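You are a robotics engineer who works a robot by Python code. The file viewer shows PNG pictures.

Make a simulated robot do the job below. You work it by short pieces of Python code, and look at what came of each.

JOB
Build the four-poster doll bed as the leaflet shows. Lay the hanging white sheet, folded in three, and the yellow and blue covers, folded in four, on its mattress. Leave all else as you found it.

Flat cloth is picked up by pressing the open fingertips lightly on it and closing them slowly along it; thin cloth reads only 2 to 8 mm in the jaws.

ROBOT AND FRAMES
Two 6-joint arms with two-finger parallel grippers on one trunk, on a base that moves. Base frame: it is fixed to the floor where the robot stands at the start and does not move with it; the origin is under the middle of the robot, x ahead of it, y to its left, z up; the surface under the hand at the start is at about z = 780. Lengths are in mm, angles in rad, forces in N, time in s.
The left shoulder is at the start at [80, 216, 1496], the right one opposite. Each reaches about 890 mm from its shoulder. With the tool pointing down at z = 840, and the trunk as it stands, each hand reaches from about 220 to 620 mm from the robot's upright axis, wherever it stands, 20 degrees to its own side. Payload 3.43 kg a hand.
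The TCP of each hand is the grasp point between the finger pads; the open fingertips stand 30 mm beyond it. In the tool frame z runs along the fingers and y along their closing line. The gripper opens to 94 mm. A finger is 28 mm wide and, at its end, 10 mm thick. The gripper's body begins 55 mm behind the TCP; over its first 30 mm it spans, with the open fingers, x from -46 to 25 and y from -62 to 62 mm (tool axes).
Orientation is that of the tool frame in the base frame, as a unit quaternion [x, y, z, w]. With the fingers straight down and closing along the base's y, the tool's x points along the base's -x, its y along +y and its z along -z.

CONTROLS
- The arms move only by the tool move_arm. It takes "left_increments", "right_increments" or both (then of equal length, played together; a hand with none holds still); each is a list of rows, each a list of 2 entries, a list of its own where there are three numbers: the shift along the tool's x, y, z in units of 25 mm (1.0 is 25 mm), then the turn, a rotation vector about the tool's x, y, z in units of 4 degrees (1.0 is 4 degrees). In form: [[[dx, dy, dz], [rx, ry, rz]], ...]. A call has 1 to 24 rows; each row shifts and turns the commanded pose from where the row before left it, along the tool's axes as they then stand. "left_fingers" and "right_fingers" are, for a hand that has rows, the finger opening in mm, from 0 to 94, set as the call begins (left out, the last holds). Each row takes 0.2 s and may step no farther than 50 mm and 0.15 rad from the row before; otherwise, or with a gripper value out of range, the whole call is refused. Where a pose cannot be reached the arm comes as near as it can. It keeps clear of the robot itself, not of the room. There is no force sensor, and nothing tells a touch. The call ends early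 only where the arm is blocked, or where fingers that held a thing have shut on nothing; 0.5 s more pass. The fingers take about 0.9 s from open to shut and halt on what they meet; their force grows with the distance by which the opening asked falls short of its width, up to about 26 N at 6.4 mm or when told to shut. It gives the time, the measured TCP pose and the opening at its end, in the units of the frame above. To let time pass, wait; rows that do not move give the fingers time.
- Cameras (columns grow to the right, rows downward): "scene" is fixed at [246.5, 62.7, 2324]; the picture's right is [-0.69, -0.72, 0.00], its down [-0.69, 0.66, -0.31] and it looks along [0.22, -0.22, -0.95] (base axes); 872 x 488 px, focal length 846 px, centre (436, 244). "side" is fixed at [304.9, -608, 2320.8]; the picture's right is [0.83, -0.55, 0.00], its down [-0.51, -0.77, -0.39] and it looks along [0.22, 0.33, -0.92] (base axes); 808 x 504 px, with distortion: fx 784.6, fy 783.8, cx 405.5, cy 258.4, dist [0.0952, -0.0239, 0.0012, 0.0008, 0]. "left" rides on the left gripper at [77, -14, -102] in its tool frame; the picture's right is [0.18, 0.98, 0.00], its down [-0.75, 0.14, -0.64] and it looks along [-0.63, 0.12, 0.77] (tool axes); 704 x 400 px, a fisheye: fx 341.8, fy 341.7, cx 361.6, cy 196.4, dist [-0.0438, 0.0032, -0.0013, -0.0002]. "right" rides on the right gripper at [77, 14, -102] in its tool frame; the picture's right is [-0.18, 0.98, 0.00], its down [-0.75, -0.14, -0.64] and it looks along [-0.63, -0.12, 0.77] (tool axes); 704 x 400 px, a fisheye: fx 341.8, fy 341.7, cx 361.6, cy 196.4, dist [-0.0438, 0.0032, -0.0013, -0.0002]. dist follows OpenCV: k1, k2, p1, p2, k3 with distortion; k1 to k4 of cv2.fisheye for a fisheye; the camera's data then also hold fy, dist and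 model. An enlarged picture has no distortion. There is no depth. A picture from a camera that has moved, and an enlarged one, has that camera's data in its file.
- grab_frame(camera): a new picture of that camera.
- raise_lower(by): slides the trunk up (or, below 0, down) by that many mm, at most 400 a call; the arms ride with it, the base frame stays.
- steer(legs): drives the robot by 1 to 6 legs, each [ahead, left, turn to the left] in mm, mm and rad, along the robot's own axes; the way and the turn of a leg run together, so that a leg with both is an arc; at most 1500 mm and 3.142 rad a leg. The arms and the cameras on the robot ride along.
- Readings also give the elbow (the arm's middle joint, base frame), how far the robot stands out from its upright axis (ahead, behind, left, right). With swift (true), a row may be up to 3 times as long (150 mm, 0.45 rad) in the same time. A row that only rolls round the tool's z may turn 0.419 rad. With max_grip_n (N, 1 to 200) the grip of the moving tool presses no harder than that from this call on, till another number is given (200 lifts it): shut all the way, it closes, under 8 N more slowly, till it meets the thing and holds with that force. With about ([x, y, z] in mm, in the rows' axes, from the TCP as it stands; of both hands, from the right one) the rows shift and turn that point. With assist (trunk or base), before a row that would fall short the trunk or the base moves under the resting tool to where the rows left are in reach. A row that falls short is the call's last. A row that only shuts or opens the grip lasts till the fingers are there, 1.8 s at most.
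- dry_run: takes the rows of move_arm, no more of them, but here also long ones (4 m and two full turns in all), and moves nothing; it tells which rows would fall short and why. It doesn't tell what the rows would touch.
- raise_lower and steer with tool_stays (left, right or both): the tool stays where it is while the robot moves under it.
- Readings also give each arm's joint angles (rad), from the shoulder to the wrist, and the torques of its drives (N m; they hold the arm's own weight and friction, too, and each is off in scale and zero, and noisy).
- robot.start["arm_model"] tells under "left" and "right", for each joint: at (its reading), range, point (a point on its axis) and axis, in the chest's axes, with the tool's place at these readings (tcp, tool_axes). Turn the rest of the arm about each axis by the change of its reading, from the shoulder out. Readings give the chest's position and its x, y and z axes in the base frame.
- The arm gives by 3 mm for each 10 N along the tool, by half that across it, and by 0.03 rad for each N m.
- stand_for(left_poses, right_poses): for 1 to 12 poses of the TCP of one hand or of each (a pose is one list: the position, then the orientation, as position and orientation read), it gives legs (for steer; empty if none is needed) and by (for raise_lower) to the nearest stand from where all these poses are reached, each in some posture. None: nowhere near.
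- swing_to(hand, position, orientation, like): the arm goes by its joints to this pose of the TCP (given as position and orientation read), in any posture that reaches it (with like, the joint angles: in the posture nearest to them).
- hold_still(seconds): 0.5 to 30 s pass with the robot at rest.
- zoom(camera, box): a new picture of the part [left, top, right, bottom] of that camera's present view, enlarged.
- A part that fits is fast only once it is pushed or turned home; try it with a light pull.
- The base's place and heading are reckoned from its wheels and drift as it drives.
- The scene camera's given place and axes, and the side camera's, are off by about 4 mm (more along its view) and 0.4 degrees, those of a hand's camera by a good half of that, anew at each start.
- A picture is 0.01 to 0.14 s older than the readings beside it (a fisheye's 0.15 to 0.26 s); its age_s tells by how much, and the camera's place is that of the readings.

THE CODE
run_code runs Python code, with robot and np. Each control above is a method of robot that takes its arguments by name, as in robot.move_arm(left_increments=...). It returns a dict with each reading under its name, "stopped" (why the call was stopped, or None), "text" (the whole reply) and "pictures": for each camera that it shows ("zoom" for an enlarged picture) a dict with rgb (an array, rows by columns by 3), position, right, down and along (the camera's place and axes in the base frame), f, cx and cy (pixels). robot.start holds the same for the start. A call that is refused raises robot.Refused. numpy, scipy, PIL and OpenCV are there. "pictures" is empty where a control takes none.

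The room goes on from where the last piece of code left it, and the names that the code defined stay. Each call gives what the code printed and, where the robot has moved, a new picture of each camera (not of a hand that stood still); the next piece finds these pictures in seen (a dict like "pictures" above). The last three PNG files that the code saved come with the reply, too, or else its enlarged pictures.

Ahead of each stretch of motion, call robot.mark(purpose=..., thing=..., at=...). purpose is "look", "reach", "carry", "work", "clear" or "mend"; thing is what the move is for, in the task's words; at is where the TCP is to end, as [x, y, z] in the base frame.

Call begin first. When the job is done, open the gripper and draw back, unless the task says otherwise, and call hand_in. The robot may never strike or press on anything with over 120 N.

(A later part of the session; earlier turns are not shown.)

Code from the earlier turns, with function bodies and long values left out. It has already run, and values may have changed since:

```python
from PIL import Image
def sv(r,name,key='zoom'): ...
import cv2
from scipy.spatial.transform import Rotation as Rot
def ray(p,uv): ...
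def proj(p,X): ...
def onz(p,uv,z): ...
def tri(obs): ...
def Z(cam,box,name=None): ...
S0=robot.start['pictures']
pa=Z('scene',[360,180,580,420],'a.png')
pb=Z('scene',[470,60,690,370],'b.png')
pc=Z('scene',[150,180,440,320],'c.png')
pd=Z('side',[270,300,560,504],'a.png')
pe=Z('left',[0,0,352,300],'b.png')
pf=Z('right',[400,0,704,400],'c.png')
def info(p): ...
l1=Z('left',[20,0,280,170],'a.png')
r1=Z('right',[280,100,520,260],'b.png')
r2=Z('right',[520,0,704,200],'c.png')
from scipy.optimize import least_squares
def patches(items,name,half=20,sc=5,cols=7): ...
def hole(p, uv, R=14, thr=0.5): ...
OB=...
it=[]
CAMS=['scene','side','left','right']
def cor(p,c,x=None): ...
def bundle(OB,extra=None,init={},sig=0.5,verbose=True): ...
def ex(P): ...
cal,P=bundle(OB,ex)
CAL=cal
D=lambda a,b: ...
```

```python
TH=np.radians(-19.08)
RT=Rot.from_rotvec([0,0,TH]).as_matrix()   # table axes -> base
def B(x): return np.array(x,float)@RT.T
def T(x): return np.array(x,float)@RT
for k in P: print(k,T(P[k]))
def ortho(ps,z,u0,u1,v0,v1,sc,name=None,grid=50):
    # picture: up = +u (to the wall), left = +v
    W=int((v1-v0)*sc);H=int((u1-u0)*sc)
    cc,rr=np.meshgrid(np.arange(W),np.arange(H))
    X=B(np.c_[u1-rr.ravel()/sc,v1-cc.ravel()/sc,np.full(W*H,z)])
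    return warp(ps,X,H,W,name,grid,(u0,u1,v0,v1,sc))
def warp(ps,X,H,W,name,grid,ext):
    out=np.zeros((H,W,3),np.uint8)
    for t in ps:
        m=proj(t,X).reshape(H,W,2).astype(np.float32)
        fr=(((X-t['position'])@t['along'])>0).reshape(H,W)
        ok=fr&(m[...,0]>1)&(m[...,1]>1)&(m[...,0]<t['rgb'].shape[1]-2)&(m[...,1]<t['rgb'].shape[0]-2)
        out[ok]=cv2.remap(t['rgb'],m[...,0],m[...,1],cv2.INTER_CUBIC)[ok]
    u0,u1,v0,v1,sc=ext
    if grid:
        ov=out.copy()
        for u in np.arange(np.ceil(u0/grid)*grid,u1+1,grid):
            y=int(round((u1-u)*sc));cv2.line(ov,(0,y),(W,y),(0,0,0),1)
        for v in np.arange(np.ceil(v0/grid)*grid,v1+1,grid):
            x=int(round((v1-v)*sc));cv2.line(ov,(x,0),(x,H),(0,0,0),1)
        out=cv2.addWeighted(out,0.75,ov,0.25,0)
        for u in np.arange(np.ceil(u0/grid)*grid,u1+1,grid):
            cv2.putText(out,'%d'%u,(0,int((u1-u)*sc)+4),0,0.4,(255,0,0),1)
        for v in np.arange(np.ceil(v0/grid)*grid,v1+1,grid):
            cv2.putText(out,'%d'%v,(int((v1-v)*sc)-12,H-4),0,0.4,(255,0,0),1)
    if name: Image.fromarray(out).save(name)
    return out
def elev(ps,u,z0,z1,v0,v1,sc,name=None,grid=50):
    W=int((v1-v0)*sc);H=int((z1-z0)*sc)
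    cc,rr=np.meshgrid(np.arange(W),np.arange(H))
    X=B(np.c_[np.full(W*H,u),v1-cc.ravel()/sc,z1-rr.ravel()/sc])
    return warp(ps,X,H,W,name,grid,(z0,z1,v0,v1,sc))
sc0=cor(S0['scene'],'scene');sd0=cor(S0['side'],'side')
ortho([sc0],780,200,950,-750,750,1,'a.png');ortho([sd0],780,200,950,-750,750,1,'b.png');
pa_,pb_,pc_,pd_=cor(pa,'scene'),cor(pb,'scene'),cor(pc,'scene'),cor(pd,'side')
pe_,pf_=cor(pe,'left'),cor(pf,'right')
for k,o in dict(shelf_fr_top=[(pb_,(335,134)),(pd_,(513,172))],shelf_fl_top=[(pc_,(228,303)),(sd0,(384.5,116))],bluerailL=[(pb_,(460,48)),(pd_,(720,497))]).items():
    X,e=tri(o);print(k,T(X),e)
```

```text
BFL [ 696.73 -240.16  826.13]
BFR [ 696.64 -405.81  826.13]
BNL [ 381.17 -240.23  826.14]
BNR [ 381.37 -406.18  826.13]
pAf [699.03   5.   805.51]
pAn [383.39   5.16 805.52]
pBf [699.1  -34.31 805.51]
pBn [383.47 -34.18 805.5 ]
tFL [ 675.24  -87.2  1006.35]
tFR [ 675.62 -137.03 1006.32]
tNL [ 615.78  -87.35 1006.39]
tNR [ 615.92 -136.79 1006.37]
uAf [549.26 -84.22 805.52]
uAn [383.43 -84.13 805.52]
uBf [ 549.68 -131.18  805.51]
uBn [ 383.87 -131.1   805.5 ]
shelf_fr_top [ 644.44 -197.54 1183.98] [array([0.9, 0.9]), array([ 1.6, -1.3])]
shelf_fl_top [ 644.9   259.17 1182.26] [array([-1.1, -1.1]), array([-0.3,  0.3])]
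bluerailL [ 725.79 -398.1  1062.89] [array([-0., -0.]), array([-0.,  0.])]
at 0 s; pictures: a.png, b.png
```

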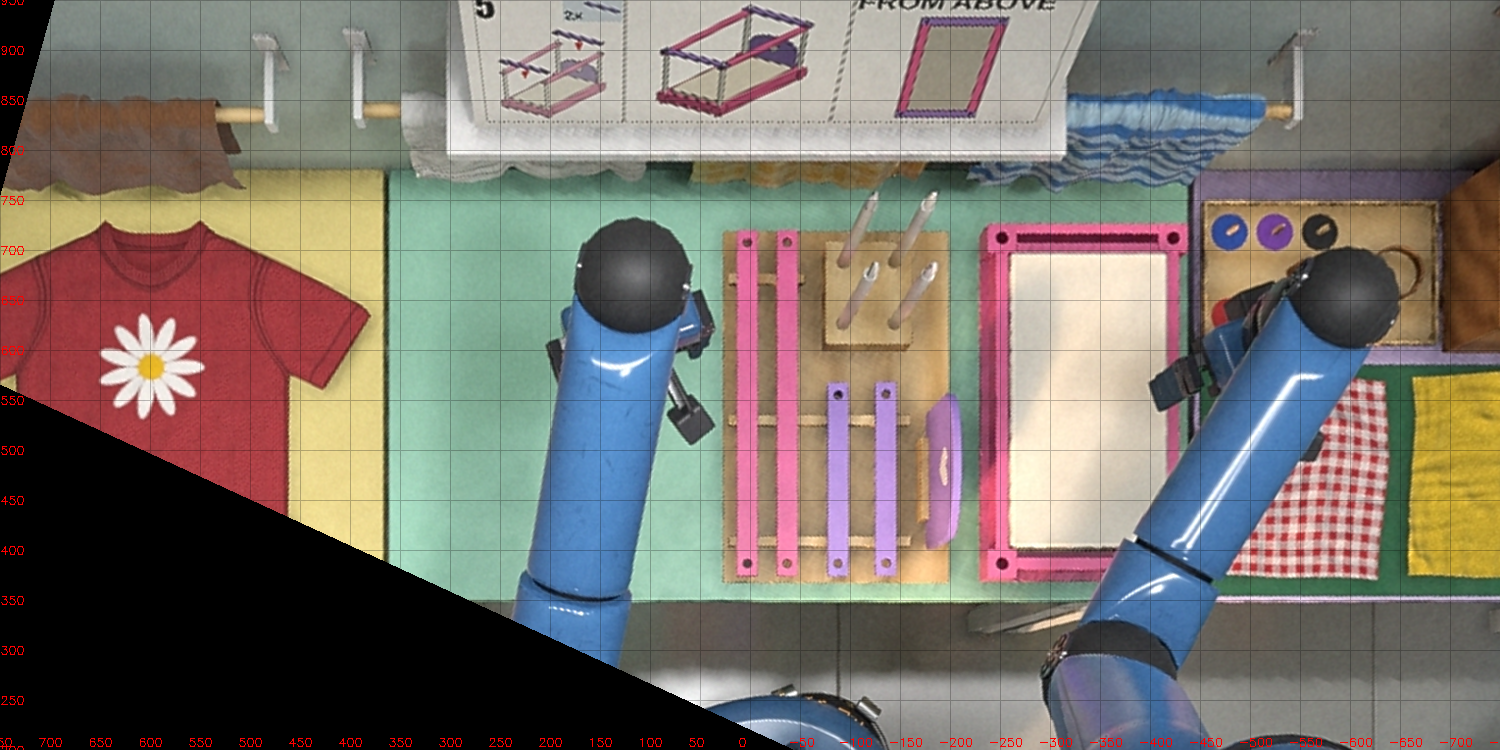

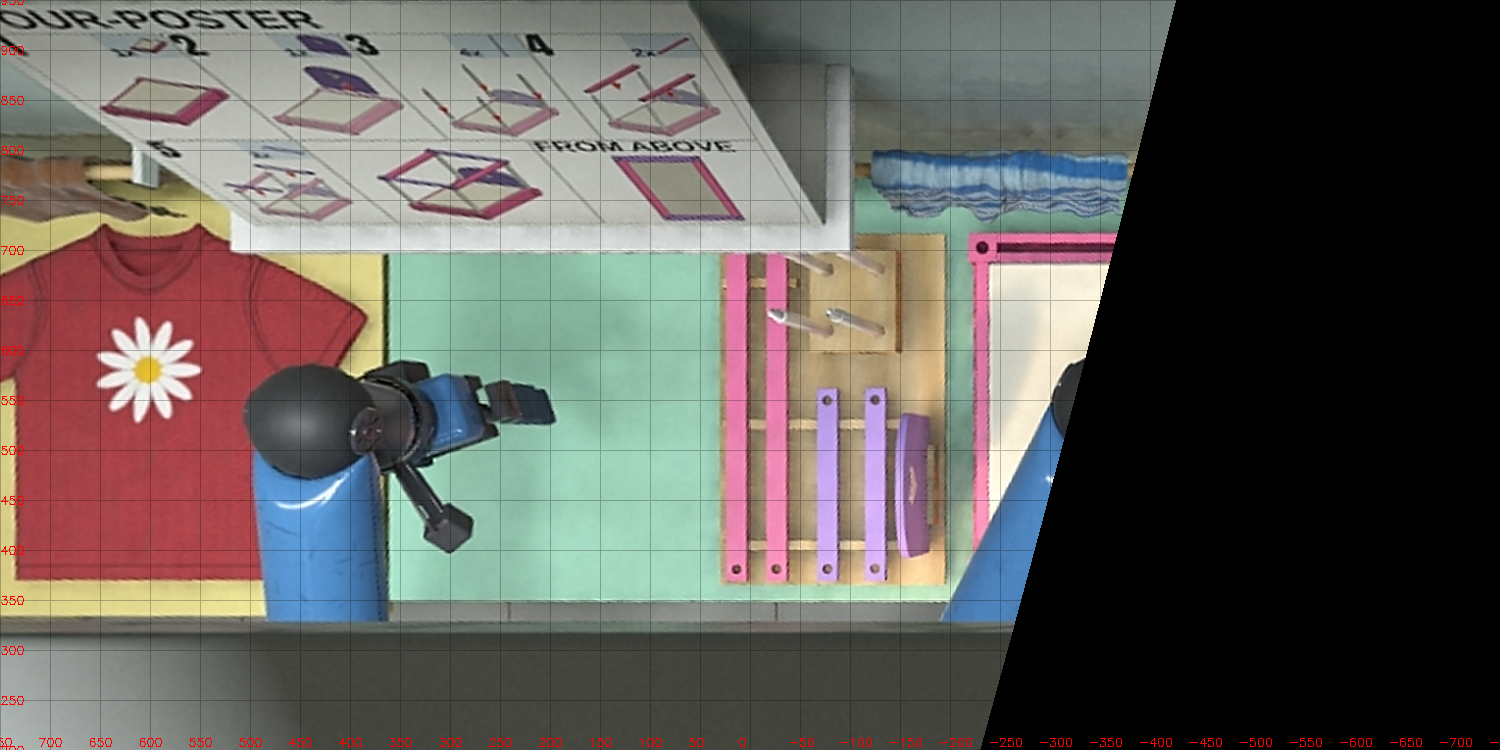

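```python
s1=cor(Z('scene',[460,60,620,190]),'scene');s2=cor(Z('scene',[170,210,340,300]),'scene');s3=cor(Z('scene',[330,170,480,240]),'scene')
o1=elev([sc0,s1,s2,s3],714,780,1200,-480,380,1.6)
o2=elev([pe_,cor(S0['left'],'left')],714,780,1200,-480,380,1.6)
o3=elev([pf_,cor(S0['right'],'right')],714,780,1200,-480,380,1.6)
Image.fromarray(o1).save('a.png');Image.fromarray(o2).save('b.png');Image.fromarray(o3).save('c.png')
```

```text
at 0 s; pictures: a.png, b.png, c.png
```

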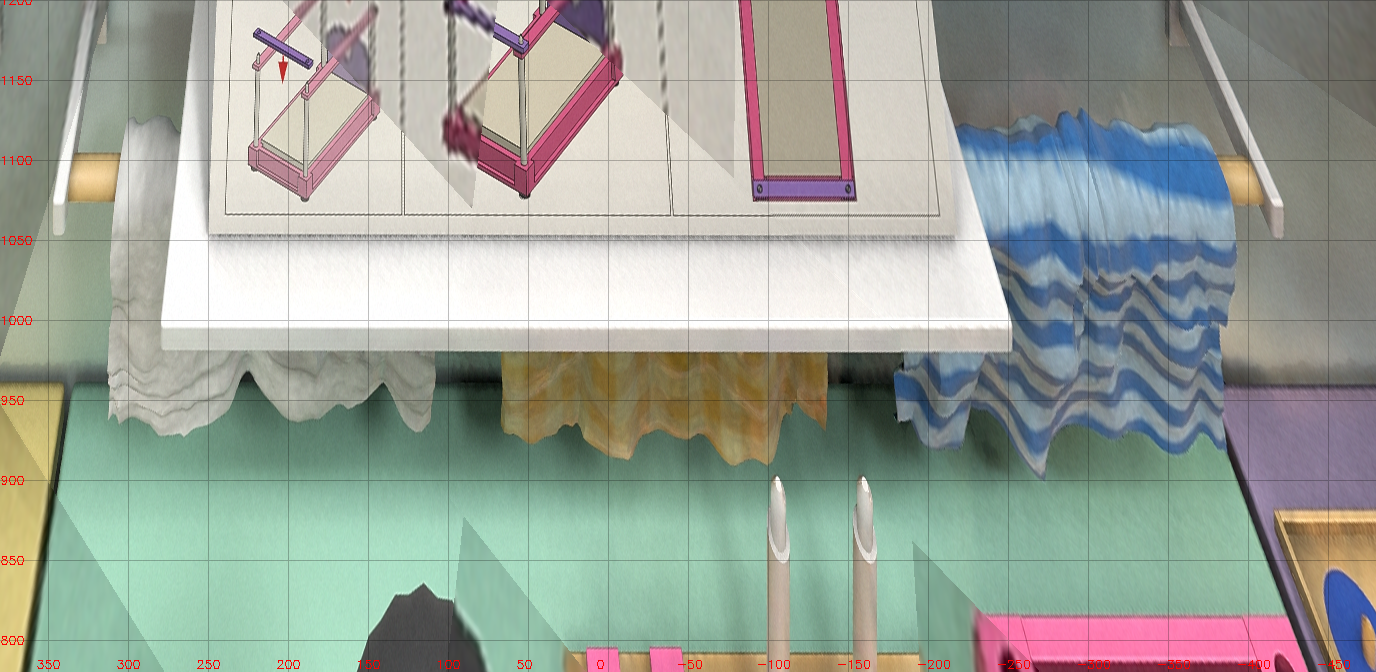

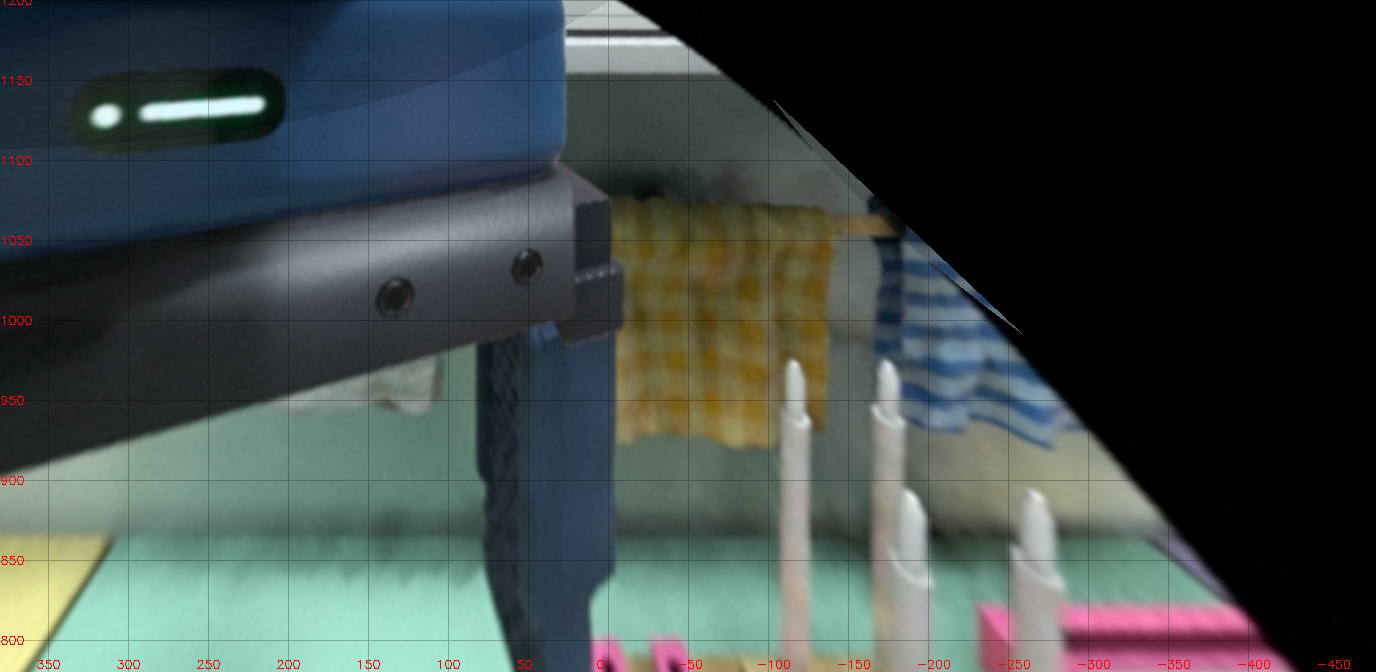

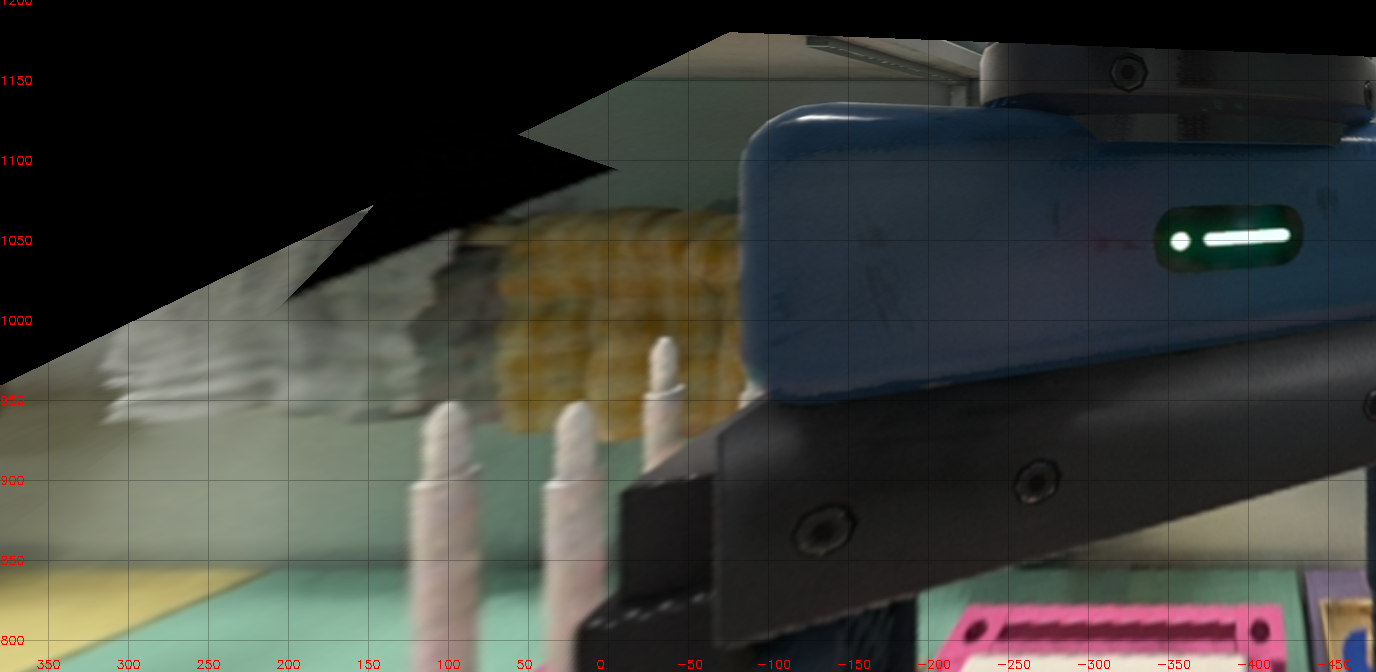

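```python
g1=cor(Z('side',[250,130,400,270],'a.png'),'side')
h1=cor(Z('side',[295,395,430,470],'b.png'),'side')
h2=cor(Z('scene',[470,265,600,365],'c.png'),'scene')
```

```text
at 0 s; pictures: a.png, b.png, c.png
```

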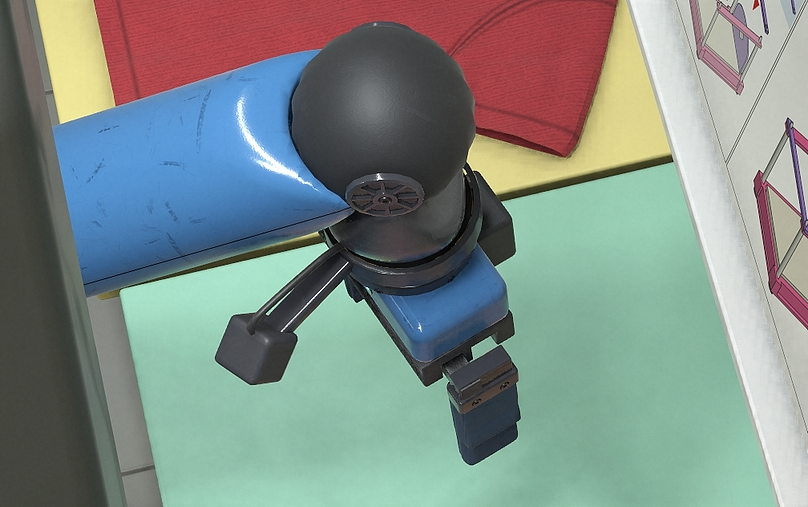

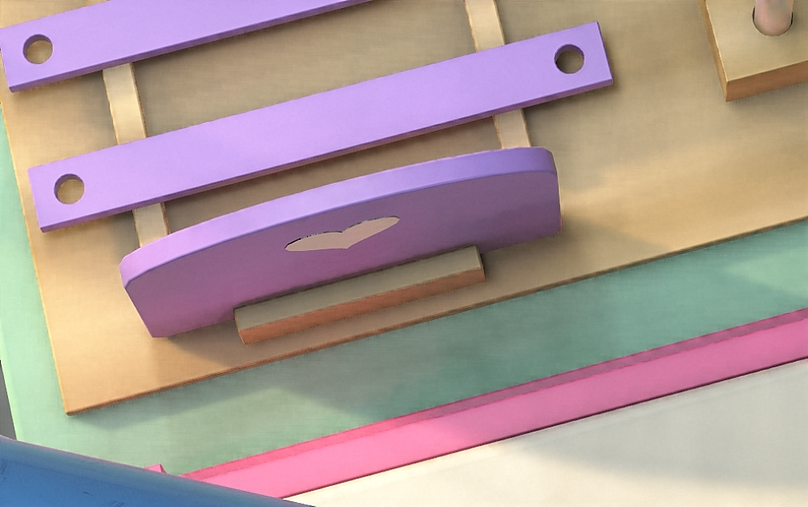

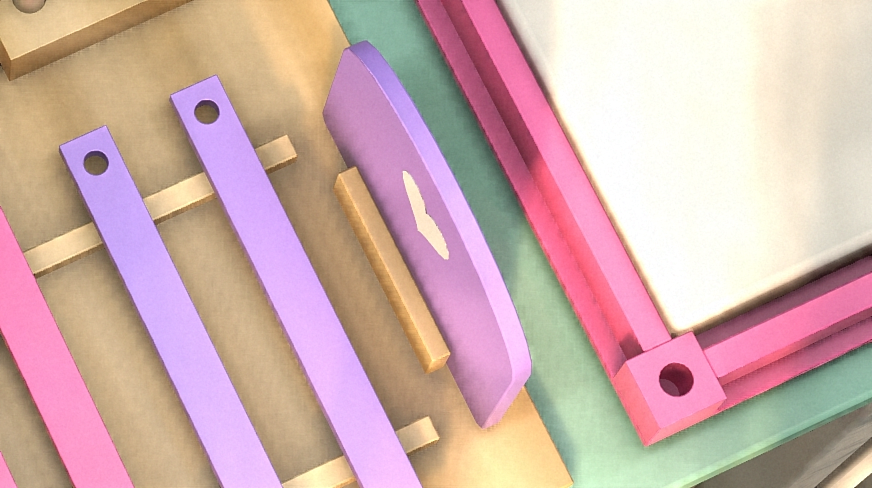

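```python
k1=cor(Z('side',[440,350,575,504],'a.png'),'side')
k2=cor(Z('scene',[480,45,630,135],'b.png'),'scene')
k3=cor(Z('scene',[475,130,620,211],'c.png'),'scene')
```

```text
at 0 s; pictures: a.png, b.png, c.png
```

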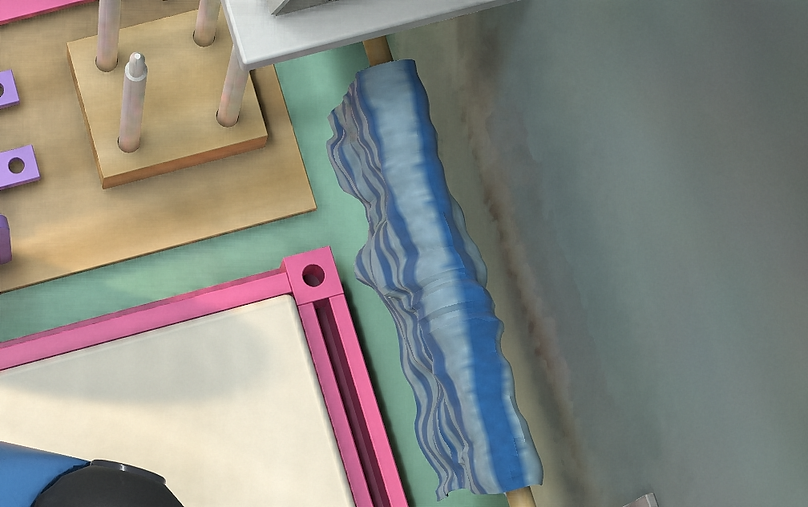

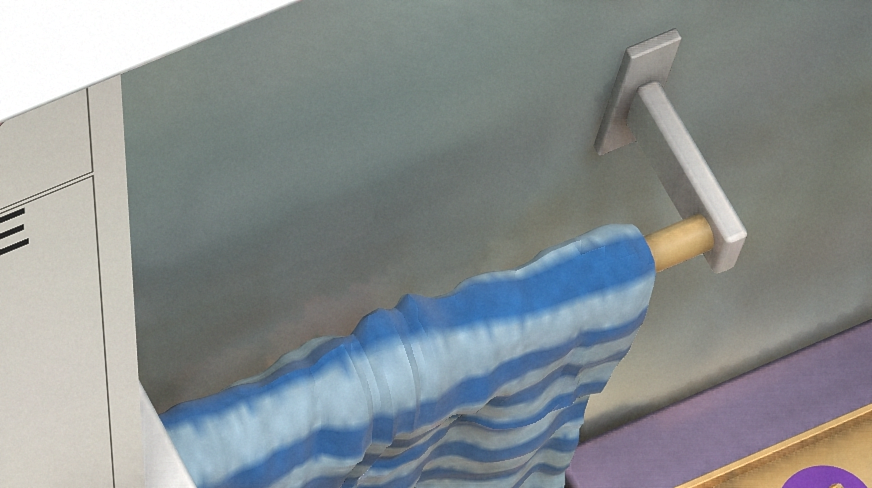

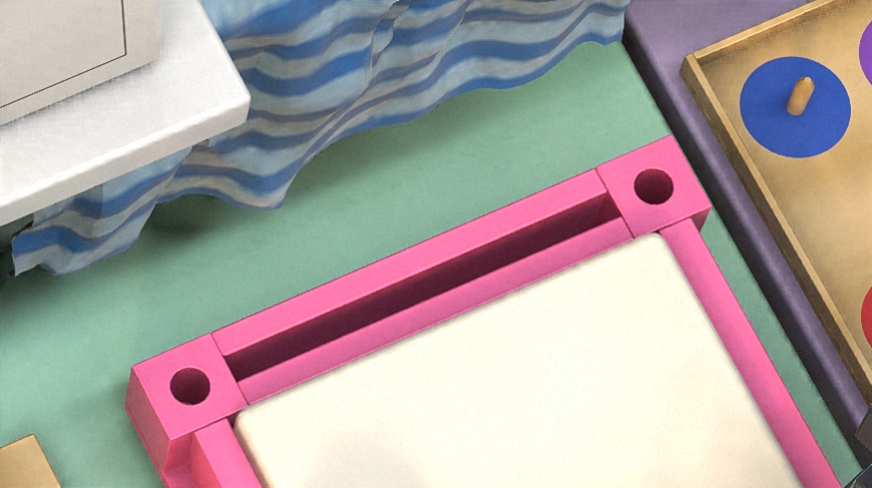

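```python
def onplane(p,uv,n,d):  # n in table axes: n.X=d ; returns table coords
    v=T(ray(p,uv));o=T(p['position']);n=np.array(n,float)
    return o+v*((d-o@n)/(v@n))[:,None]
tz=lambda p,uv,z:onplane(p,uv,[0,0,1],z)
tv=lambda p,uv,v:onplane(p,uv,[0,1,0],v)
tu=lambda p,uv,u:onplane(p,uv,[1,0,0],u)
def TT(lab,*o):
    X,e=tri(list(o));print(lab,T(X),np.ravel(e));return T(X)
l1_,r1_,r2_=cor(l1,'left'),cor(r1,'right'),cor(r2,'right')
TT('board fr',(pa_,(458,45)),(pd_,(568,281)))
TT('board nr',(pa_,(624,374)),(pd_,(133,396)))
TT('block nr top',(k1,(102,178)),(pa_,(472,165)))
TT('hb top near left',(h1,(120,264)),(h2,(519,366)))
TT('hb top far left',(h1,(546,148)),(h2,(346,48)))
TT('hb bot far left',(l1_,(409,360)),(h2,(324,115)))
TT('hb bot near left',(l1_,(403,82)),(h2,(479,428)))
TT('hb bot near right',(r2_,(336,378)),(h1,(154,338)))
TT('hb bot far right',(r2_,(224,574)),(h1,(562,233)))
TT('matt FL',(k3,(234,417)),(k1,(291,295)),(r1_,(527,438)))
TT('matt FR',(k3,(660,234)),(r1_,(147,398)))
print('slot',tz(k3,[(225,357),(238,382),(607,194),(620,217),(213,332),(597,169),(248,405),(635,238)],824))
print('block',tz(k3,[(133,366),(213,332),(171,441),(671,135),(709,208)],826.1))
print('hole',tz(k3,[(170,386),(210,386),(190,367),(190,405)],826.1))
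print('railend',tz(h1,[(28,168),(40,228),(598,22),(612,80),(54,189),(84,189)],805.5))
print('rail thick',tv(h1,[(40,228),(41,233),(612,80),(612,85)],-141.8))
# rod
print('rod scene',tz(k2,[(646,236),(655,271),(700,216),(711,251)],1063))
print('rod side',tz(k1,[(506,492),(531,487),(363,41),(387,37)],1063))
print('rod scene',tz(k2,[(646,236),(655,271),(700,216),(711,251)],1053))
print('rod side',tz(k1,[(506,492),(531,487),(363,41),(387,37)],1053))
print('wallplate',tu(k2,[(596,152),(628,48),(679,31)],780))
print('high shelf scene z1500/1600',tz(sc0,[(0,245),(640,5)],1500),tz(sc0,[(0,245),(640,5)],1600))
ortho([h1],805.5,360,600,-220,-60,4,'a.png',grid=10);ortho([k3],825,660,740,-440,-210,5,'b.png',grid=10);ortho([r1_],825,660,740,-440,-210,5,'c.png',grid=10);
```

```text
board fr [ 714.92 -196.92  788.2 ] [-0.3 -0.3 -0.4  0.3]
board nr [ 367.47 -196.14  784.63] [-0.3 -0.3 -0.4  0.3]
block nr top [ 595.84 -152.54  809.97] [-0.7  0.6 -0.4 -0.4]
hb top near left [ 400.49 -176.39  890.42] [ 1.6 -1.3  1.3  1.1]
hb top far left [ 532.72 -174.01  883.89] [-0.4  0.3 -0.3 -0.3]
hb bot far left [ 533.88 -175.48  786.24] [ 0.  -0.5 -0.3 -0.8]
hb bot near left [ 399.4  -173.87  788.55] [-0.1  0.1 -0.   0.2]
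hb bot near right [ 399.7  -181.87  791.94] [ 0.1 -0.2  0.3 -0.2]
hb bot far right [ 533.24 -182.31  791.94] [-0.9  0.9 -2.9 -0.4]
matt FL [ 680.12 -247.41  831.14] [-0.1 -1.2 -1.7 -1.5 -2.6  0.1]
matt FR [ 678.63 -398.02  833.68] [ 0.5 -1.   0.8 -0.5]
slot [[ 701.46 -255.56  824.  ]
 [ 692.09 -255.52  824.  ]
 [ 700.86 -392.22  824.  ]
 [ 692.   -392.28  824.  ]
 [ 710.72 -255.89  824.  ]
 [ 709.96 -393.36  824.  ]
 [ 683.76 -254.92  824.  ]
 [ 683.52 -393.24  824.  ]]
block [[ 710.17 -227.12  826.1 ]
 [ 710.03 -255.34  826.1 ]
 [ 682.31 -226.86  826.1 ]
 [ 709.92 -419.86  826.1 ]
 [ 682.23 -418.96  826.1 ]]
hole [[ 699.17 -234.79  826.1 ]
 [ 693.9  -246.31  826.1 ]
 [ 702.34 -243.41  826.1 ]
 [ 690.74 -237.69  826.1 ]]
railend [[ 372.74 -121.43  805.5 ]
 [ 372.53 -141.25  805.5 ]
 [ 561.91 -121.97  805.5 ]
 [ 561.55 -141.57  805.5 ]
 [ 379.43 -130.17  805.5 ]
 [ 388.75 -132.62  805.5 ]]
rail thick [[ 372.72 -141.8   808.02]
 [ 372.15 -141.8   800.52]
 [ 561.49 -141.8   806.56]
 [ 561.44 -141.8   799.33]]
rod scene [[ 730.01 -397.42 1063.  ]
 [ 718.17 -394.24 1063.  ]
 [ 729.19 -415.89 1063.  ]
 [ 717.07 -413.23 1063.  ]]
rod side [[ 720.95 -395.83 1063.  ]
 [ 732.9  -396.67 1063.  ]
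 [ 720.95 -173.03 1063.  ]
 [ 733.09 -174.1  1063.  ]]
rod scene [[ 734.09 -401.66 1053.  ]
 [ 722.16 -398.46 1053.  ]
 [ 733.26 -420.28 1053.  ]
 [ 721.06 -417.59 1053.  ]]
rod side [[ 722.82 -395.2  1053.  ]
 [ 734.87 -396.04 1053.  ]
 [ 722.82 -170.63 1053.  ]
 [ 735.06 -171.71 1053.  ]]
wallplate [[ 780.   -414.31 1022.33]
 [ 780.   -412.97 1086.52]
 [ 780.   -431.34 1083.74]]
high shelf scene z1500/1600 [[ 645.7   425.76 1500.  ]
 [ 623.59 -310.01 1500.  ]] [[ 593.43  390.77 1600.  ]
 [ 574.01 -255.73 1600.  ]]
at 0 s; pictures: a.png, b.png, c.png
```

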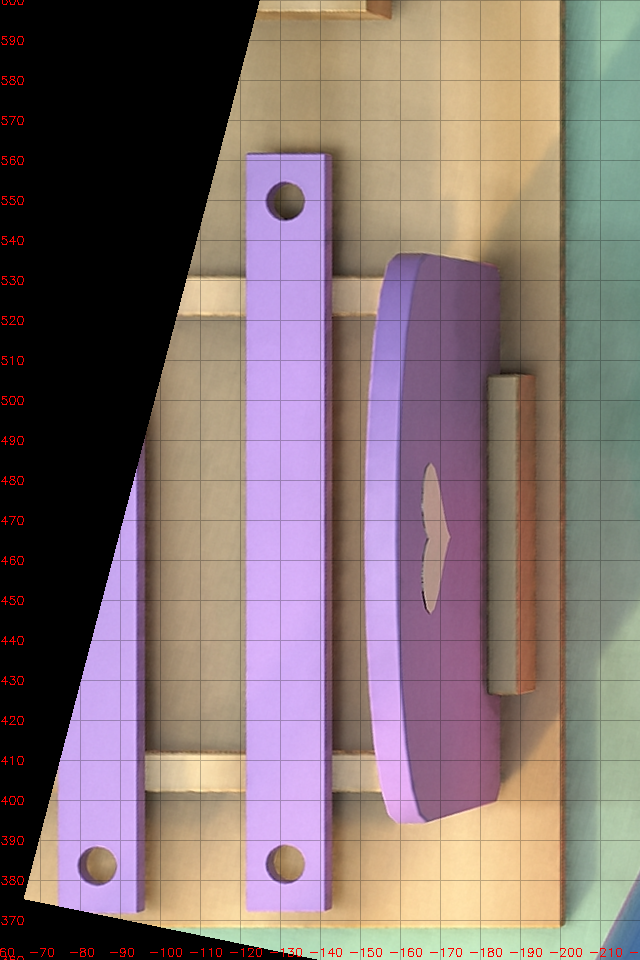

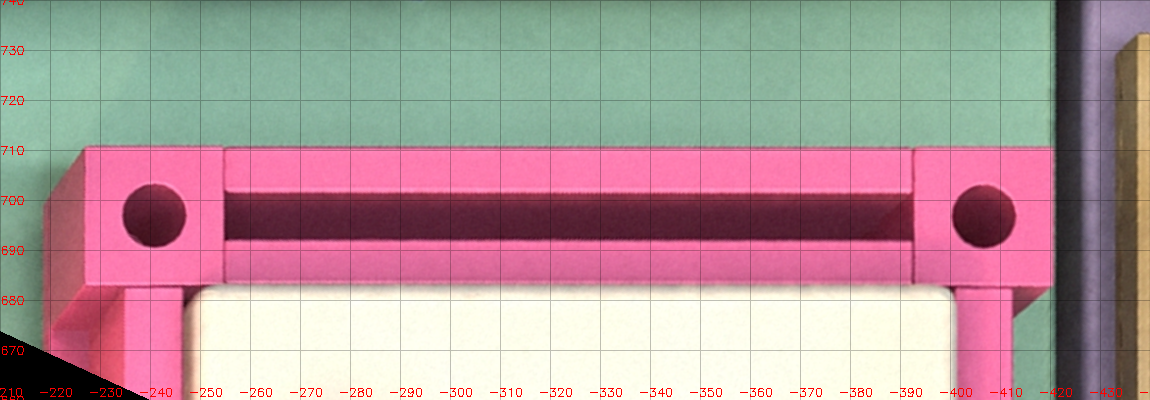

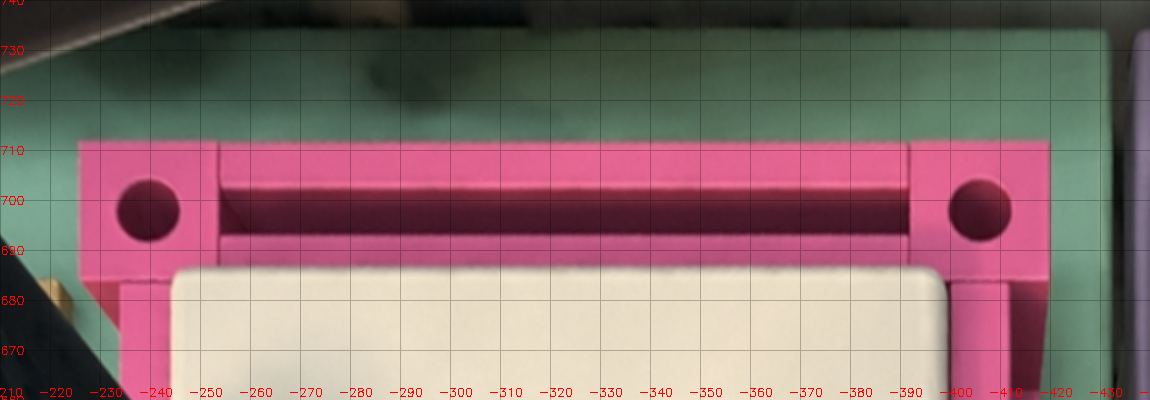

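```python
def pose(r,h): return np.array(r[h+'_position'],float),Rot.from_quat(r[h+'_orientation']).as_matrix()
def toolplane(ps,pos,R,x,y0,y1,z0,z1,sc,name=None,grid=10):
    W=int((y1-y0)*sc);H=int((z1-z0)*sc)
    cc,rr=np.meshgrid(np.arange(W),np.arange(H))
    X=np.c_[np.full(W*H,x),y1-cc.ravel()/sc,z1-rr.ravel()/sc]@R.T+pos
    return warp(ps,X,H,W,name,grid,(z0,z1,y0,y1,sc))
pr,Rr=pose(robot.start,'right');pl,Rl=pose(robot.start,'left')
fa=cor(Z('right',[440,70,640,330]),'right');fb=cor(Z('right',[120,110,320,330]),'right')
toolplane([pf_,fa,fb],pr,Rr,14,-80,80,-140,40,5,'a.png')
toolplane([pf_,fa,fb],pr,Rr,22,-80,80,-140,40,5,'b.png')
# the left hand seen by the side camera, drawn on its plane y=0
W,H=1000,1200;cc,rr=np.meshgrid(np.arange(W),np.arange(H))
X=np.c_[125-cc.ravel()/4,np.full(W*H,-57),40-rr.ravel()/4]@Rl.T+pl
warp([g1],X,H,W,'c.png',20,(-260,40,-125,125,4));
```

```text
at 0 s; pictures: a.png, b.png, c.png
```

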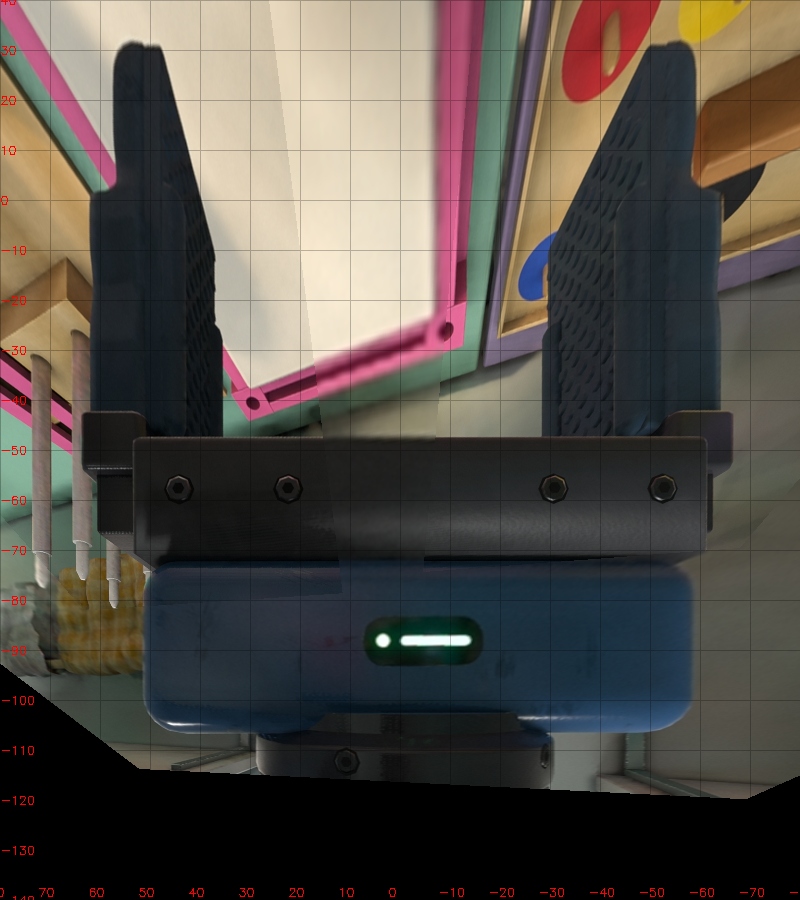

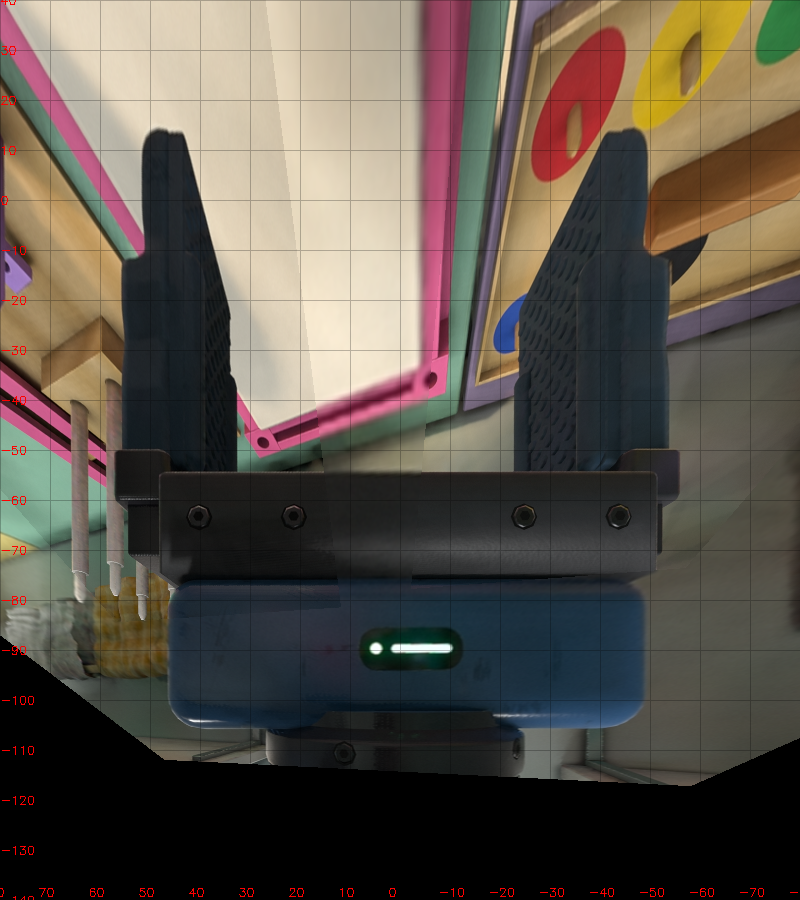

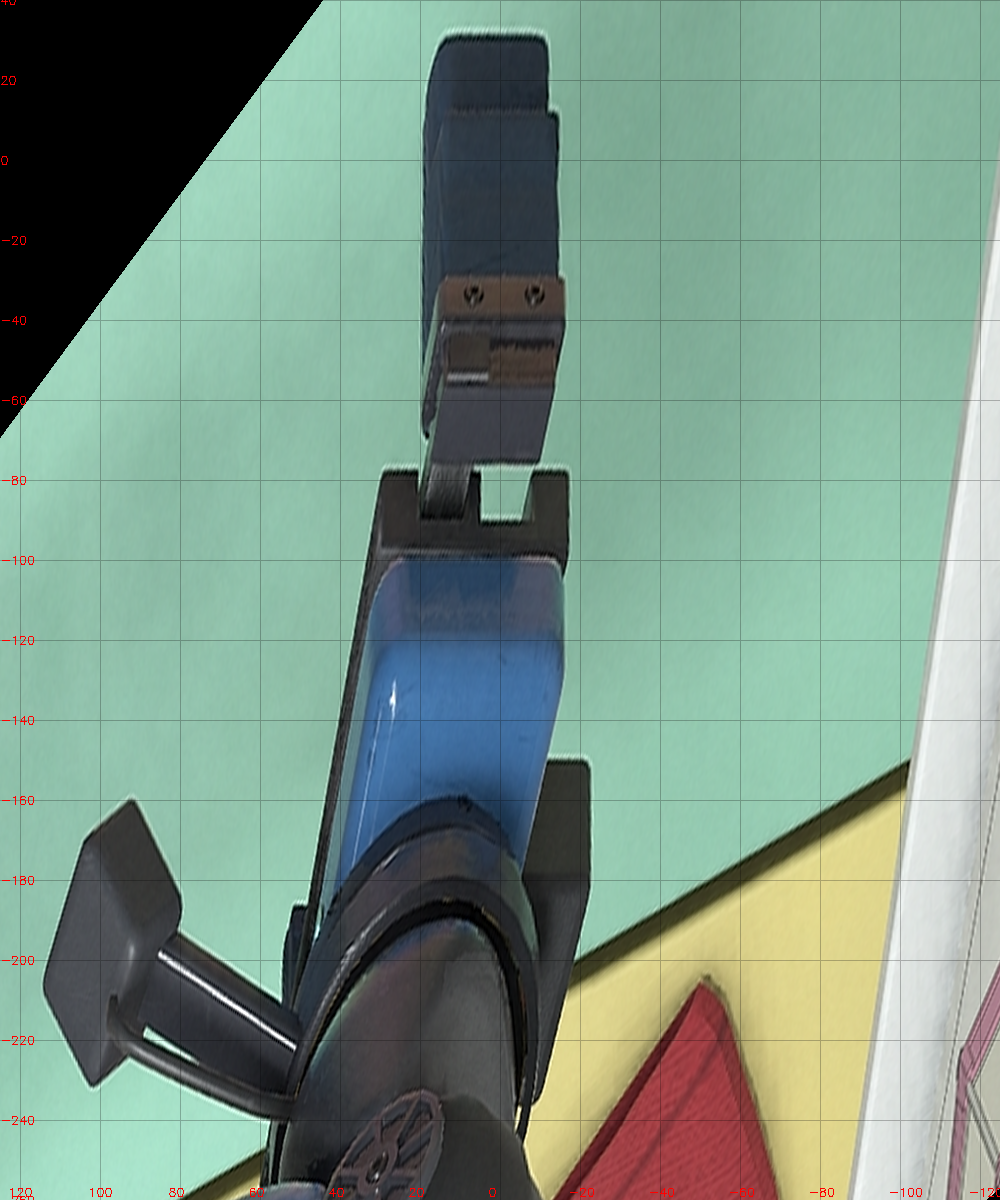

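```python
print('shelf2',tz(sc0,[(708,66),(672,8),(860,5)],1183)); print('box',tz(sc0,[(731,158),(693,100)],785),tz(sc0,[(738,127),(700,72)],900))
print('hb top',tv(h2,[(459,180),(476,218)],-174),tv(h1,[(340,178),(341,194)],-178))
print('hb top2',tv(l1_,[(190,80),(212,190),(203,150)],-174))
TT('post NR shoulder',(l1_,(248,523)),(k1,(135,69)))
print('post NR base',tz(k1,[(129,142),(117,143),(141,141),(106,62),(227,117),(204,37)],810))
print('post dia',tz(k1,[(125,70),(146,70)],985),tz(k1,[(129,61),(143,61)],998))
AM=robot.start['arm_model']
IDX=[0,1,3,4,5,6]
def fk(h,q):
    m=AM[h];R=np.eye(3);t=np.zeros(3);pts=[]
    for i in range(7):
        p=np.array(m['point'][i]);pts.append(R@p+t)
        if i==2: continue
        Ri=Rot.from_rotvec(np.array(m['axis'][i])*(q[i]-m['at'][i])).as_matrix()
        t=t+R@(p-Ri@p);R=R@Ri
    return R@np.array(m['tcp'])+t,R@np.array(m['tool_axes']).T,pts
# stand = (u,v,heading relative to the table, chest z), all in table axes
def chest(st): return np.array([st[0],st[1],st[3]]),Rot.from_rotvec([0,0,st[2]]).as_matrix()
def ik(h,p,R,st,q0):
    c,C=chest(st);pc=(np.array(p)-c)@C;Rc=C.T@R
    rg=np.array(AM[h]['range'])[IDX]
    def f(x):
        q=np.zeros(7);q[IDX]=x;a,b,_=fk(h,q)
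        return np.r_[a-pc,200*Rot.from_matrix(b@Rc.T).as_rotvec()]
    s=least_squares(f,np.clip(np.array(q0)[IDX],rg[:,0]+1e-4,rg[:,1]-1e-4),bounds=(rg[:,0],rg[:,1]),max_nfev=60)
    q=np.zeros(7);q[IDX]=s.x
    pts=[C@x+c for x in fk(h,q)[2]]
    return q,np.linalg.norm(s.fun),pts
R0=np.diag([-1.,1,-1])
def ori(yaw=0,lean=0,roll=0):
    # table axes. yaw 0, lean>0: fingers point down and toward the wall, closing along v, camera on the robot's side
    return Rot.from_euler('z',yaw,degrees=True).as_matrix()@Rot.from_euler('y',-lean,degrees=True).as_matrix()@R0@Rot.from_euler('z',roll,degrees=True).as_matrix()
Q={h:np.array(robot.start[h+'_joint angles']) for h in('left','right')}
print(ori(0,40)[:,2])
tests=[('hb pick',[415,-178,862],ori(0,50)),('hb hi',[697,-375,912],ori(90,50)),('hb lo',[697,-375,872],ori(90,50)),
('postNL',[616,-87,931],ori(0,35)),('postFL',[675,-87,990],ori(0,35)),('BFR',[690,-406,975],ori(0,35)),('BFL',[690,-240,940],ori(0,35)),('BNR',[375,-406,975],ori(0,35)),('BNL',[375,-240,940],ori(0,35)),
('pinkA',[541,5,825],ori(0,15)),('pinkR',[541,-406,1045],ori(0,15)),('purA',[466,-84,828],ori(0,0)),('purF',[690,-323,1050],ori(90,0)),('purN',[375,-323,1050],ori(90,0))]
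for st in [(0,0,-TH,1200),(0,-150,-TH,1300),(30,-200,-TH,1350),(30,-200,-TH,1250)]:
    print(st);q=Q['right']
    for n,p,R in tests:
        q1,e,pts=ik('right',p,R,st,Q['right']);print('  ',n,q1[IDX],round(e,1),'elbow',pts[3].round())
```

```text
shelf2 [[ 642.39 -524.03 1183.  ]
 [ 755.11 -525.13 1183.  ]
 [ 636.93 -797.23 1183.  ]]
box [[ 593.11 -690.73  785.  ]
 [ 736.33 -686.91  785.  ]] [[ 613.7  -673.33  900.  ]
 [ 743.53 -667.55  900.  ]]
hb top [[ 459.57 -174.    950.16]
 [ 445.77 -174.    946.72]] [[ 470.45 -178.    935.89]
 [ 469.41 -178.    913.86]]
hb top2 [[ 458.8  -174.    914.54]
 [ 489.6  -174.    915.75]
 [ 477.82 -174.    915.72]]
post NR shoulder [ 615.49 -136.94  978.45] [ 0.5  0.9 -0.6  0.6]
post NR base [[ 617.18 -135.78  810.  ]
 [ 610.21 -134.57  810.  ]
 [ 624.15 -137.    810.  ]
 [ 616.68  -85.83  810.  ]
 [ 676.98 -136.06  810.  ]
 [ 677.22  -85.92  810.  ]]
post dia [[ 610.03 -137.55  985.  ]
 [ 620.68 -140.35  985.  ]] [[ 612.09 -136.73  998.  ]
 [ 619.14 -138.58  998.  ]]
[ 0.64  0.   -0.77]
(0, 0, np.float64(0.33300882128051806), 1200)
   hb pick [ 0.34 -0.67  2.57  0.   -0.95 -0.01] 29.9 elbow [ -52. -177.  894.]
   hb hi [ 0.9   1.13  0.44  0.79 -2.01 -1.96] 4.4 elbow [ 435. -363. 1078.]
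   hb lo [ 0.9   1.18  0.22  0.74 -1.87 -2.09] 0.2 elbow [ 439. -366. 1096.]
   postNL [ 0.08  0.31  2.2  -0.15 -1.9   0.16] 0.0 elbow [ 286. -141.  866.]
   postFL [ 0.12  0.55  2.03 -0.13 -1.97  0.13] 0.0 elbow [ 361. -130.  910.]
   BFR [ 0.82  0.64  1.78  0.29 -1.85 -0.33] 0.0 elbow [ 362. -293.  931.]
   BFL [ 0.48  0.46  1.96  0.09 -1.82 -0.1 ] 0.0 elbow [ 339. -206.  892.]
   BNR [ 1.49  0.03  2.57  0.77 -2.01 -0.59] 49.8 elbow [ 165. -223.  839.]
   BNL [ 1.09 -0.15  2.57  0.69 -2.01 -0.41] 94.7 elbow [ 133. -165.  836.]
   pinkA [-0.16  0.22  2.02 -0.13 -2.01  0.42] 0.0 elbow [ 248. -123.  855.]
   pinkR [ 0.97  0.44  2.24  0.3  -2.01 -0.39] 104.7 elbow [ 296. -288.  887.]
   purA [ 0.05 -0.06  2.28  0.   -2.01  0.28] 51.8 elbow [ 161. -173.  836.]
   purF [ 0.59  0.91  1.43  0.   -2.01 -1.83] 103.1 elbow [ 444. -257. 1007.]
   purN [ 0.9   0.02  2.57  0.   -2.01 -2.14] 195.1 elbow [ 184. -202.  839.]
(0, -150, np.float64(0.33300882128051806), 1300)
   hb pick [-0.59 -0.47  2.26 -0.7  -1.26  0.96] 0.0 elbow [  67. -432.  960.]
   hb hi [ 0.69  0.73  0.93  0.86 -1.9  -1.74] 0.0 elbow [ 397. -421. 1054.]
   hb lo [ 0.69  0.75  0.77  0.83 -1.8  -1.85] 0.0 elbow [ 402. -423. 1059.]
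   postNL [-0.27  0.29  1.84 -0.33 -1.6   0.5 ] 0.0 elbow [ 259. -250.  963.]
   postFL [-0.2   0.48  1.73 -0.29 -1.67  0.42] 0.0 elbow [ 319. -226.  996.]
   BFR [ 0.51  0.36  1.88  0.1  -1.64 -0.14] 0.0 elbow [ 305. -357.  974.]
   BFL [ 0.13  0.32  1.82 -0.12 -1.54  0.17] 0.0 elbow [ 291. -298.  967.]
   BNR [ 1.09 -0.35  2.57  0.53 -1.81 -0.56] 53.2 elbow [  82. -267.  947.]
   BNL [-0.4  -0.47  2.57 -0.45 -1.63  0.62] 26.3 elbow [  48. -416.  960.]
   pinkA [-0.44  0.36  1.49 -0.18 -1.65  0.74] 0.0 elbow [ 261. -215.  974.]
   pinkR [ 0.56  0.17  2.37  0.08 -2.01 -0.17] 64.0 elbow [ 241. -350.  949.]
   purA [-0.32  0.16  1.8   0.   -1.96  0.65] 0.0 elbow [ 221. -271.  948.]
   purF [ 0.32  0.69  1.57  0.   -2.01 -1.56] 68.7 elbow [ 404. -325. 1044.]
   purN [ 0.31 -0.22  2.57  0.   -2.01 -1.55] 137.4 elbow [ 102. -328.  939.]
(30, -200, np.float64(0.33300882128051806), 1350)
   hb pick [-0.85 -0.39  2.05 -0.82 -1.34  1.24] 0.0 elbow [ 136. -474. 1001.]
   hb hi [ 0.62  0.56  1.06  0.86 -1.83 -1.72] 0.0 elbow [ 391. -441. 1063.]
   hb lo [ 0.62  0.58  0.9   0.84 -1.73 -1.83] 0.0 elbow [ 397. -443. 1068.]
   postNL [-0.4   0.26  1.72 -0.39 -1.5   0.67] 0.0 elbow [ 270. -292. 1009.]
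   postFL [-0.32  0.43  1.65 -0.35 -1.57  0.56] 0.0 elbow [ 322. -266. 1036.]
   BFR [ 0.4   0.21  1.93  0.04 -1.53 -0.06] 0.0 elbow [ 286. -385. 1003.]
   BFL [-0.    0.23  1.79 -0.19 -1.43  0.3 ] 0.0 elbow [ 286. -339. 1005.]
   BNR [ 0.8  -0.77  2.57  0.35 -1.21 -0.51] 40.7 elbow [ -25. -275. 1064.]
   BNL [-0.7  -0.52  2.49 -0.52 -1.63  0.91] 0.0 elbow [ 101. -504. 1017.]
   pinkA [-0.55  0.4   1.27 -0.2  -1.5   0.88] 0.0 elbow [ 286. -243. 1030.]
   pinkR [ 0.42  0.04  2.41  0.03 -2.01 -0.07] 41.4 elbow [ 226. -382.  989.]
   purA [-0.46  0.16  1.63  0.   -1.79  0.79] 0.0 elbow [ 243. -310.  999.]
   purF [ 0.23  0.55  1.67  0.   -2.01 -1.47] 55.3 elbow [ 395. -354. 1060.]
   purN [ 0.07 -0.33  2.57  0.   -2.01 -1.3 ] 103.3 elbow [  96. -399.  995.]
(30, -200, np.float64(0.33300882128051806), 1250)
   hb pick [-0.85 -0.35  2.34 -0.79 -1.57  1.  ] 0.0 elbow [ 142. -460.  897.]
   hb hi [ 0.62  0.59  1.33  0.95 -2.01 -1.47] 0.5 elbow [ 399. -444.  970.]
   hb lo [ 0.62  0.57  1.24  0.91 -1.94 -1.57] 0.0 elbow [ 393. -442.  965.]
   postNL [-0.4   0.37  1.89 -0.4  -1.76  0.55] 0.0 elbow [ 299. -267.  926.]
   postFL [-0.32  0.57  1.77 -0.37 -1.81  0.47] 0.0 elbow [ 355. -241.  964.]
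   BFR [ 0.4   0.36  2.07  0.04 -1.83 -0.05] 0.0 elbow [ 339. -389.  925.]
   BFL [-0.    0.35  1.95 -0.19 -1.72  0.25] 0.0 elbow [ 326. -325.  923.]
   BNR [ 1.17 -0.28  2.57  0.78 -2.01 -0.51] 114.2 elbow [ 132. -329.  892.]
   BNL [-0.79 -0.25  2.57 -0.71 -2.01  0.75] 43.4 elbow [ 152. -426.  890.]
   pinkA [-0.55  0.43  1.53 -0.21 -1.79  0.82] 0.0 elbow [ 293. -234.  937.]
   pinkR [ 0.43  0.1   2.57  0.04 -2.01 -0.06] 93.7 elbow [ 248. -384.  893.]
   purA [-0.46  0.19  1.88  0.   -2.01  0.79] 17.0 elbow [ 250. -302.  902.]
   purF [ 0.23  0.61  1.81  0.   -2.01 -1.47] 104.5 elbow [ 414. -352.  976.]
   purN [ 0.07 -0.19  2.57  0.   -2.01 -1.3 ] 186.7 elbow [ 145. -386.  887.]
at 0 s; pictures: none, as the robot has not moved
```

```python
def aik(h,p,R,st,flip=False):
    # closed-form, near enough for planning
    c,C=chest(st);pc=(np.array(p,float)-c)@C;Rc=C.T@R
    s=1 if h=='left' else -1
    w=pc-205*Rc[:,2]-np.array([79.7,215.6*s,0.2])
    az=np.arctan2(w[1],w[0]);r=np.hypot(w[0],w[1]);d=np.linalg.norm(w)
    ce=(d*d-364.3**2-319.6**2)/(2*364.3*319.6)
    if abs(ce)>1: return None
    e=np.arccos(ce);a=np.arctan2(r,-w[2])-np.arctan2(319.6*np.sin(e),364.3+319.6*np.cos(e))
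    Rz=Rot.from_rotvec([0,0,az]).as_matrix();Ry=lambda t:Rot.from_rotvec([0,-t,0]).as_matrix()
    F=Rz@Ry(a+e)@R0
    M=F.T@Rc
    b=np.arccos(np.clip(M[2,2],-1,1))
    q5=np.arctan2(M[1,2],M[0,2]);q7=np.arctan2(M[2,1],-M[2,0])
    el=c+C@(np.array([79.7,215.6*s,0.2])+Rz@Ry(a)@[0,0,-364.3])
    return dict(az=az,a=a,e=e,q5=q5,b=b,q7=q7,elbow=el)
for h in('left','right'):
    p_,R_=pose(robot.start,h);print(aik(h,T(p_),RT.T@R_,(1,0,-TH,1495.5)),Q[h])
```

```text
{'az': np.float64(-0.5332499820061442), 'a': np.float64(0.6431350255615342), 'e': np.float64(1.2515683272384472), 'q5': np.float64(0.0), 'b': np.float64(1.8947033527999815), 'q7': np.float64(-0.5332499820061442), 'elbow': array([ 219.95,  186.35, 1204.18])} [-0.53  0.54  0.    1.47  0.   -2.01  0.53]
{'az': np.float64(-0.8350617200551961), 'a': np.float64(0.3426464349950712), 'e': np.float64(1.3926022840616359), 'q5': np.float64(0.0015026191517212067), 'b': np.float64(1.7339062737719595), 'q7': np.float64(-0.8348167180036805), 'elbow': array([ 254.09, -236.6 , 1152.58])} [ 0.83  0.24  0.    1.61  0.   -1.85 -0.83]
at 0 s; pictures: none, as the robot has not moved
```

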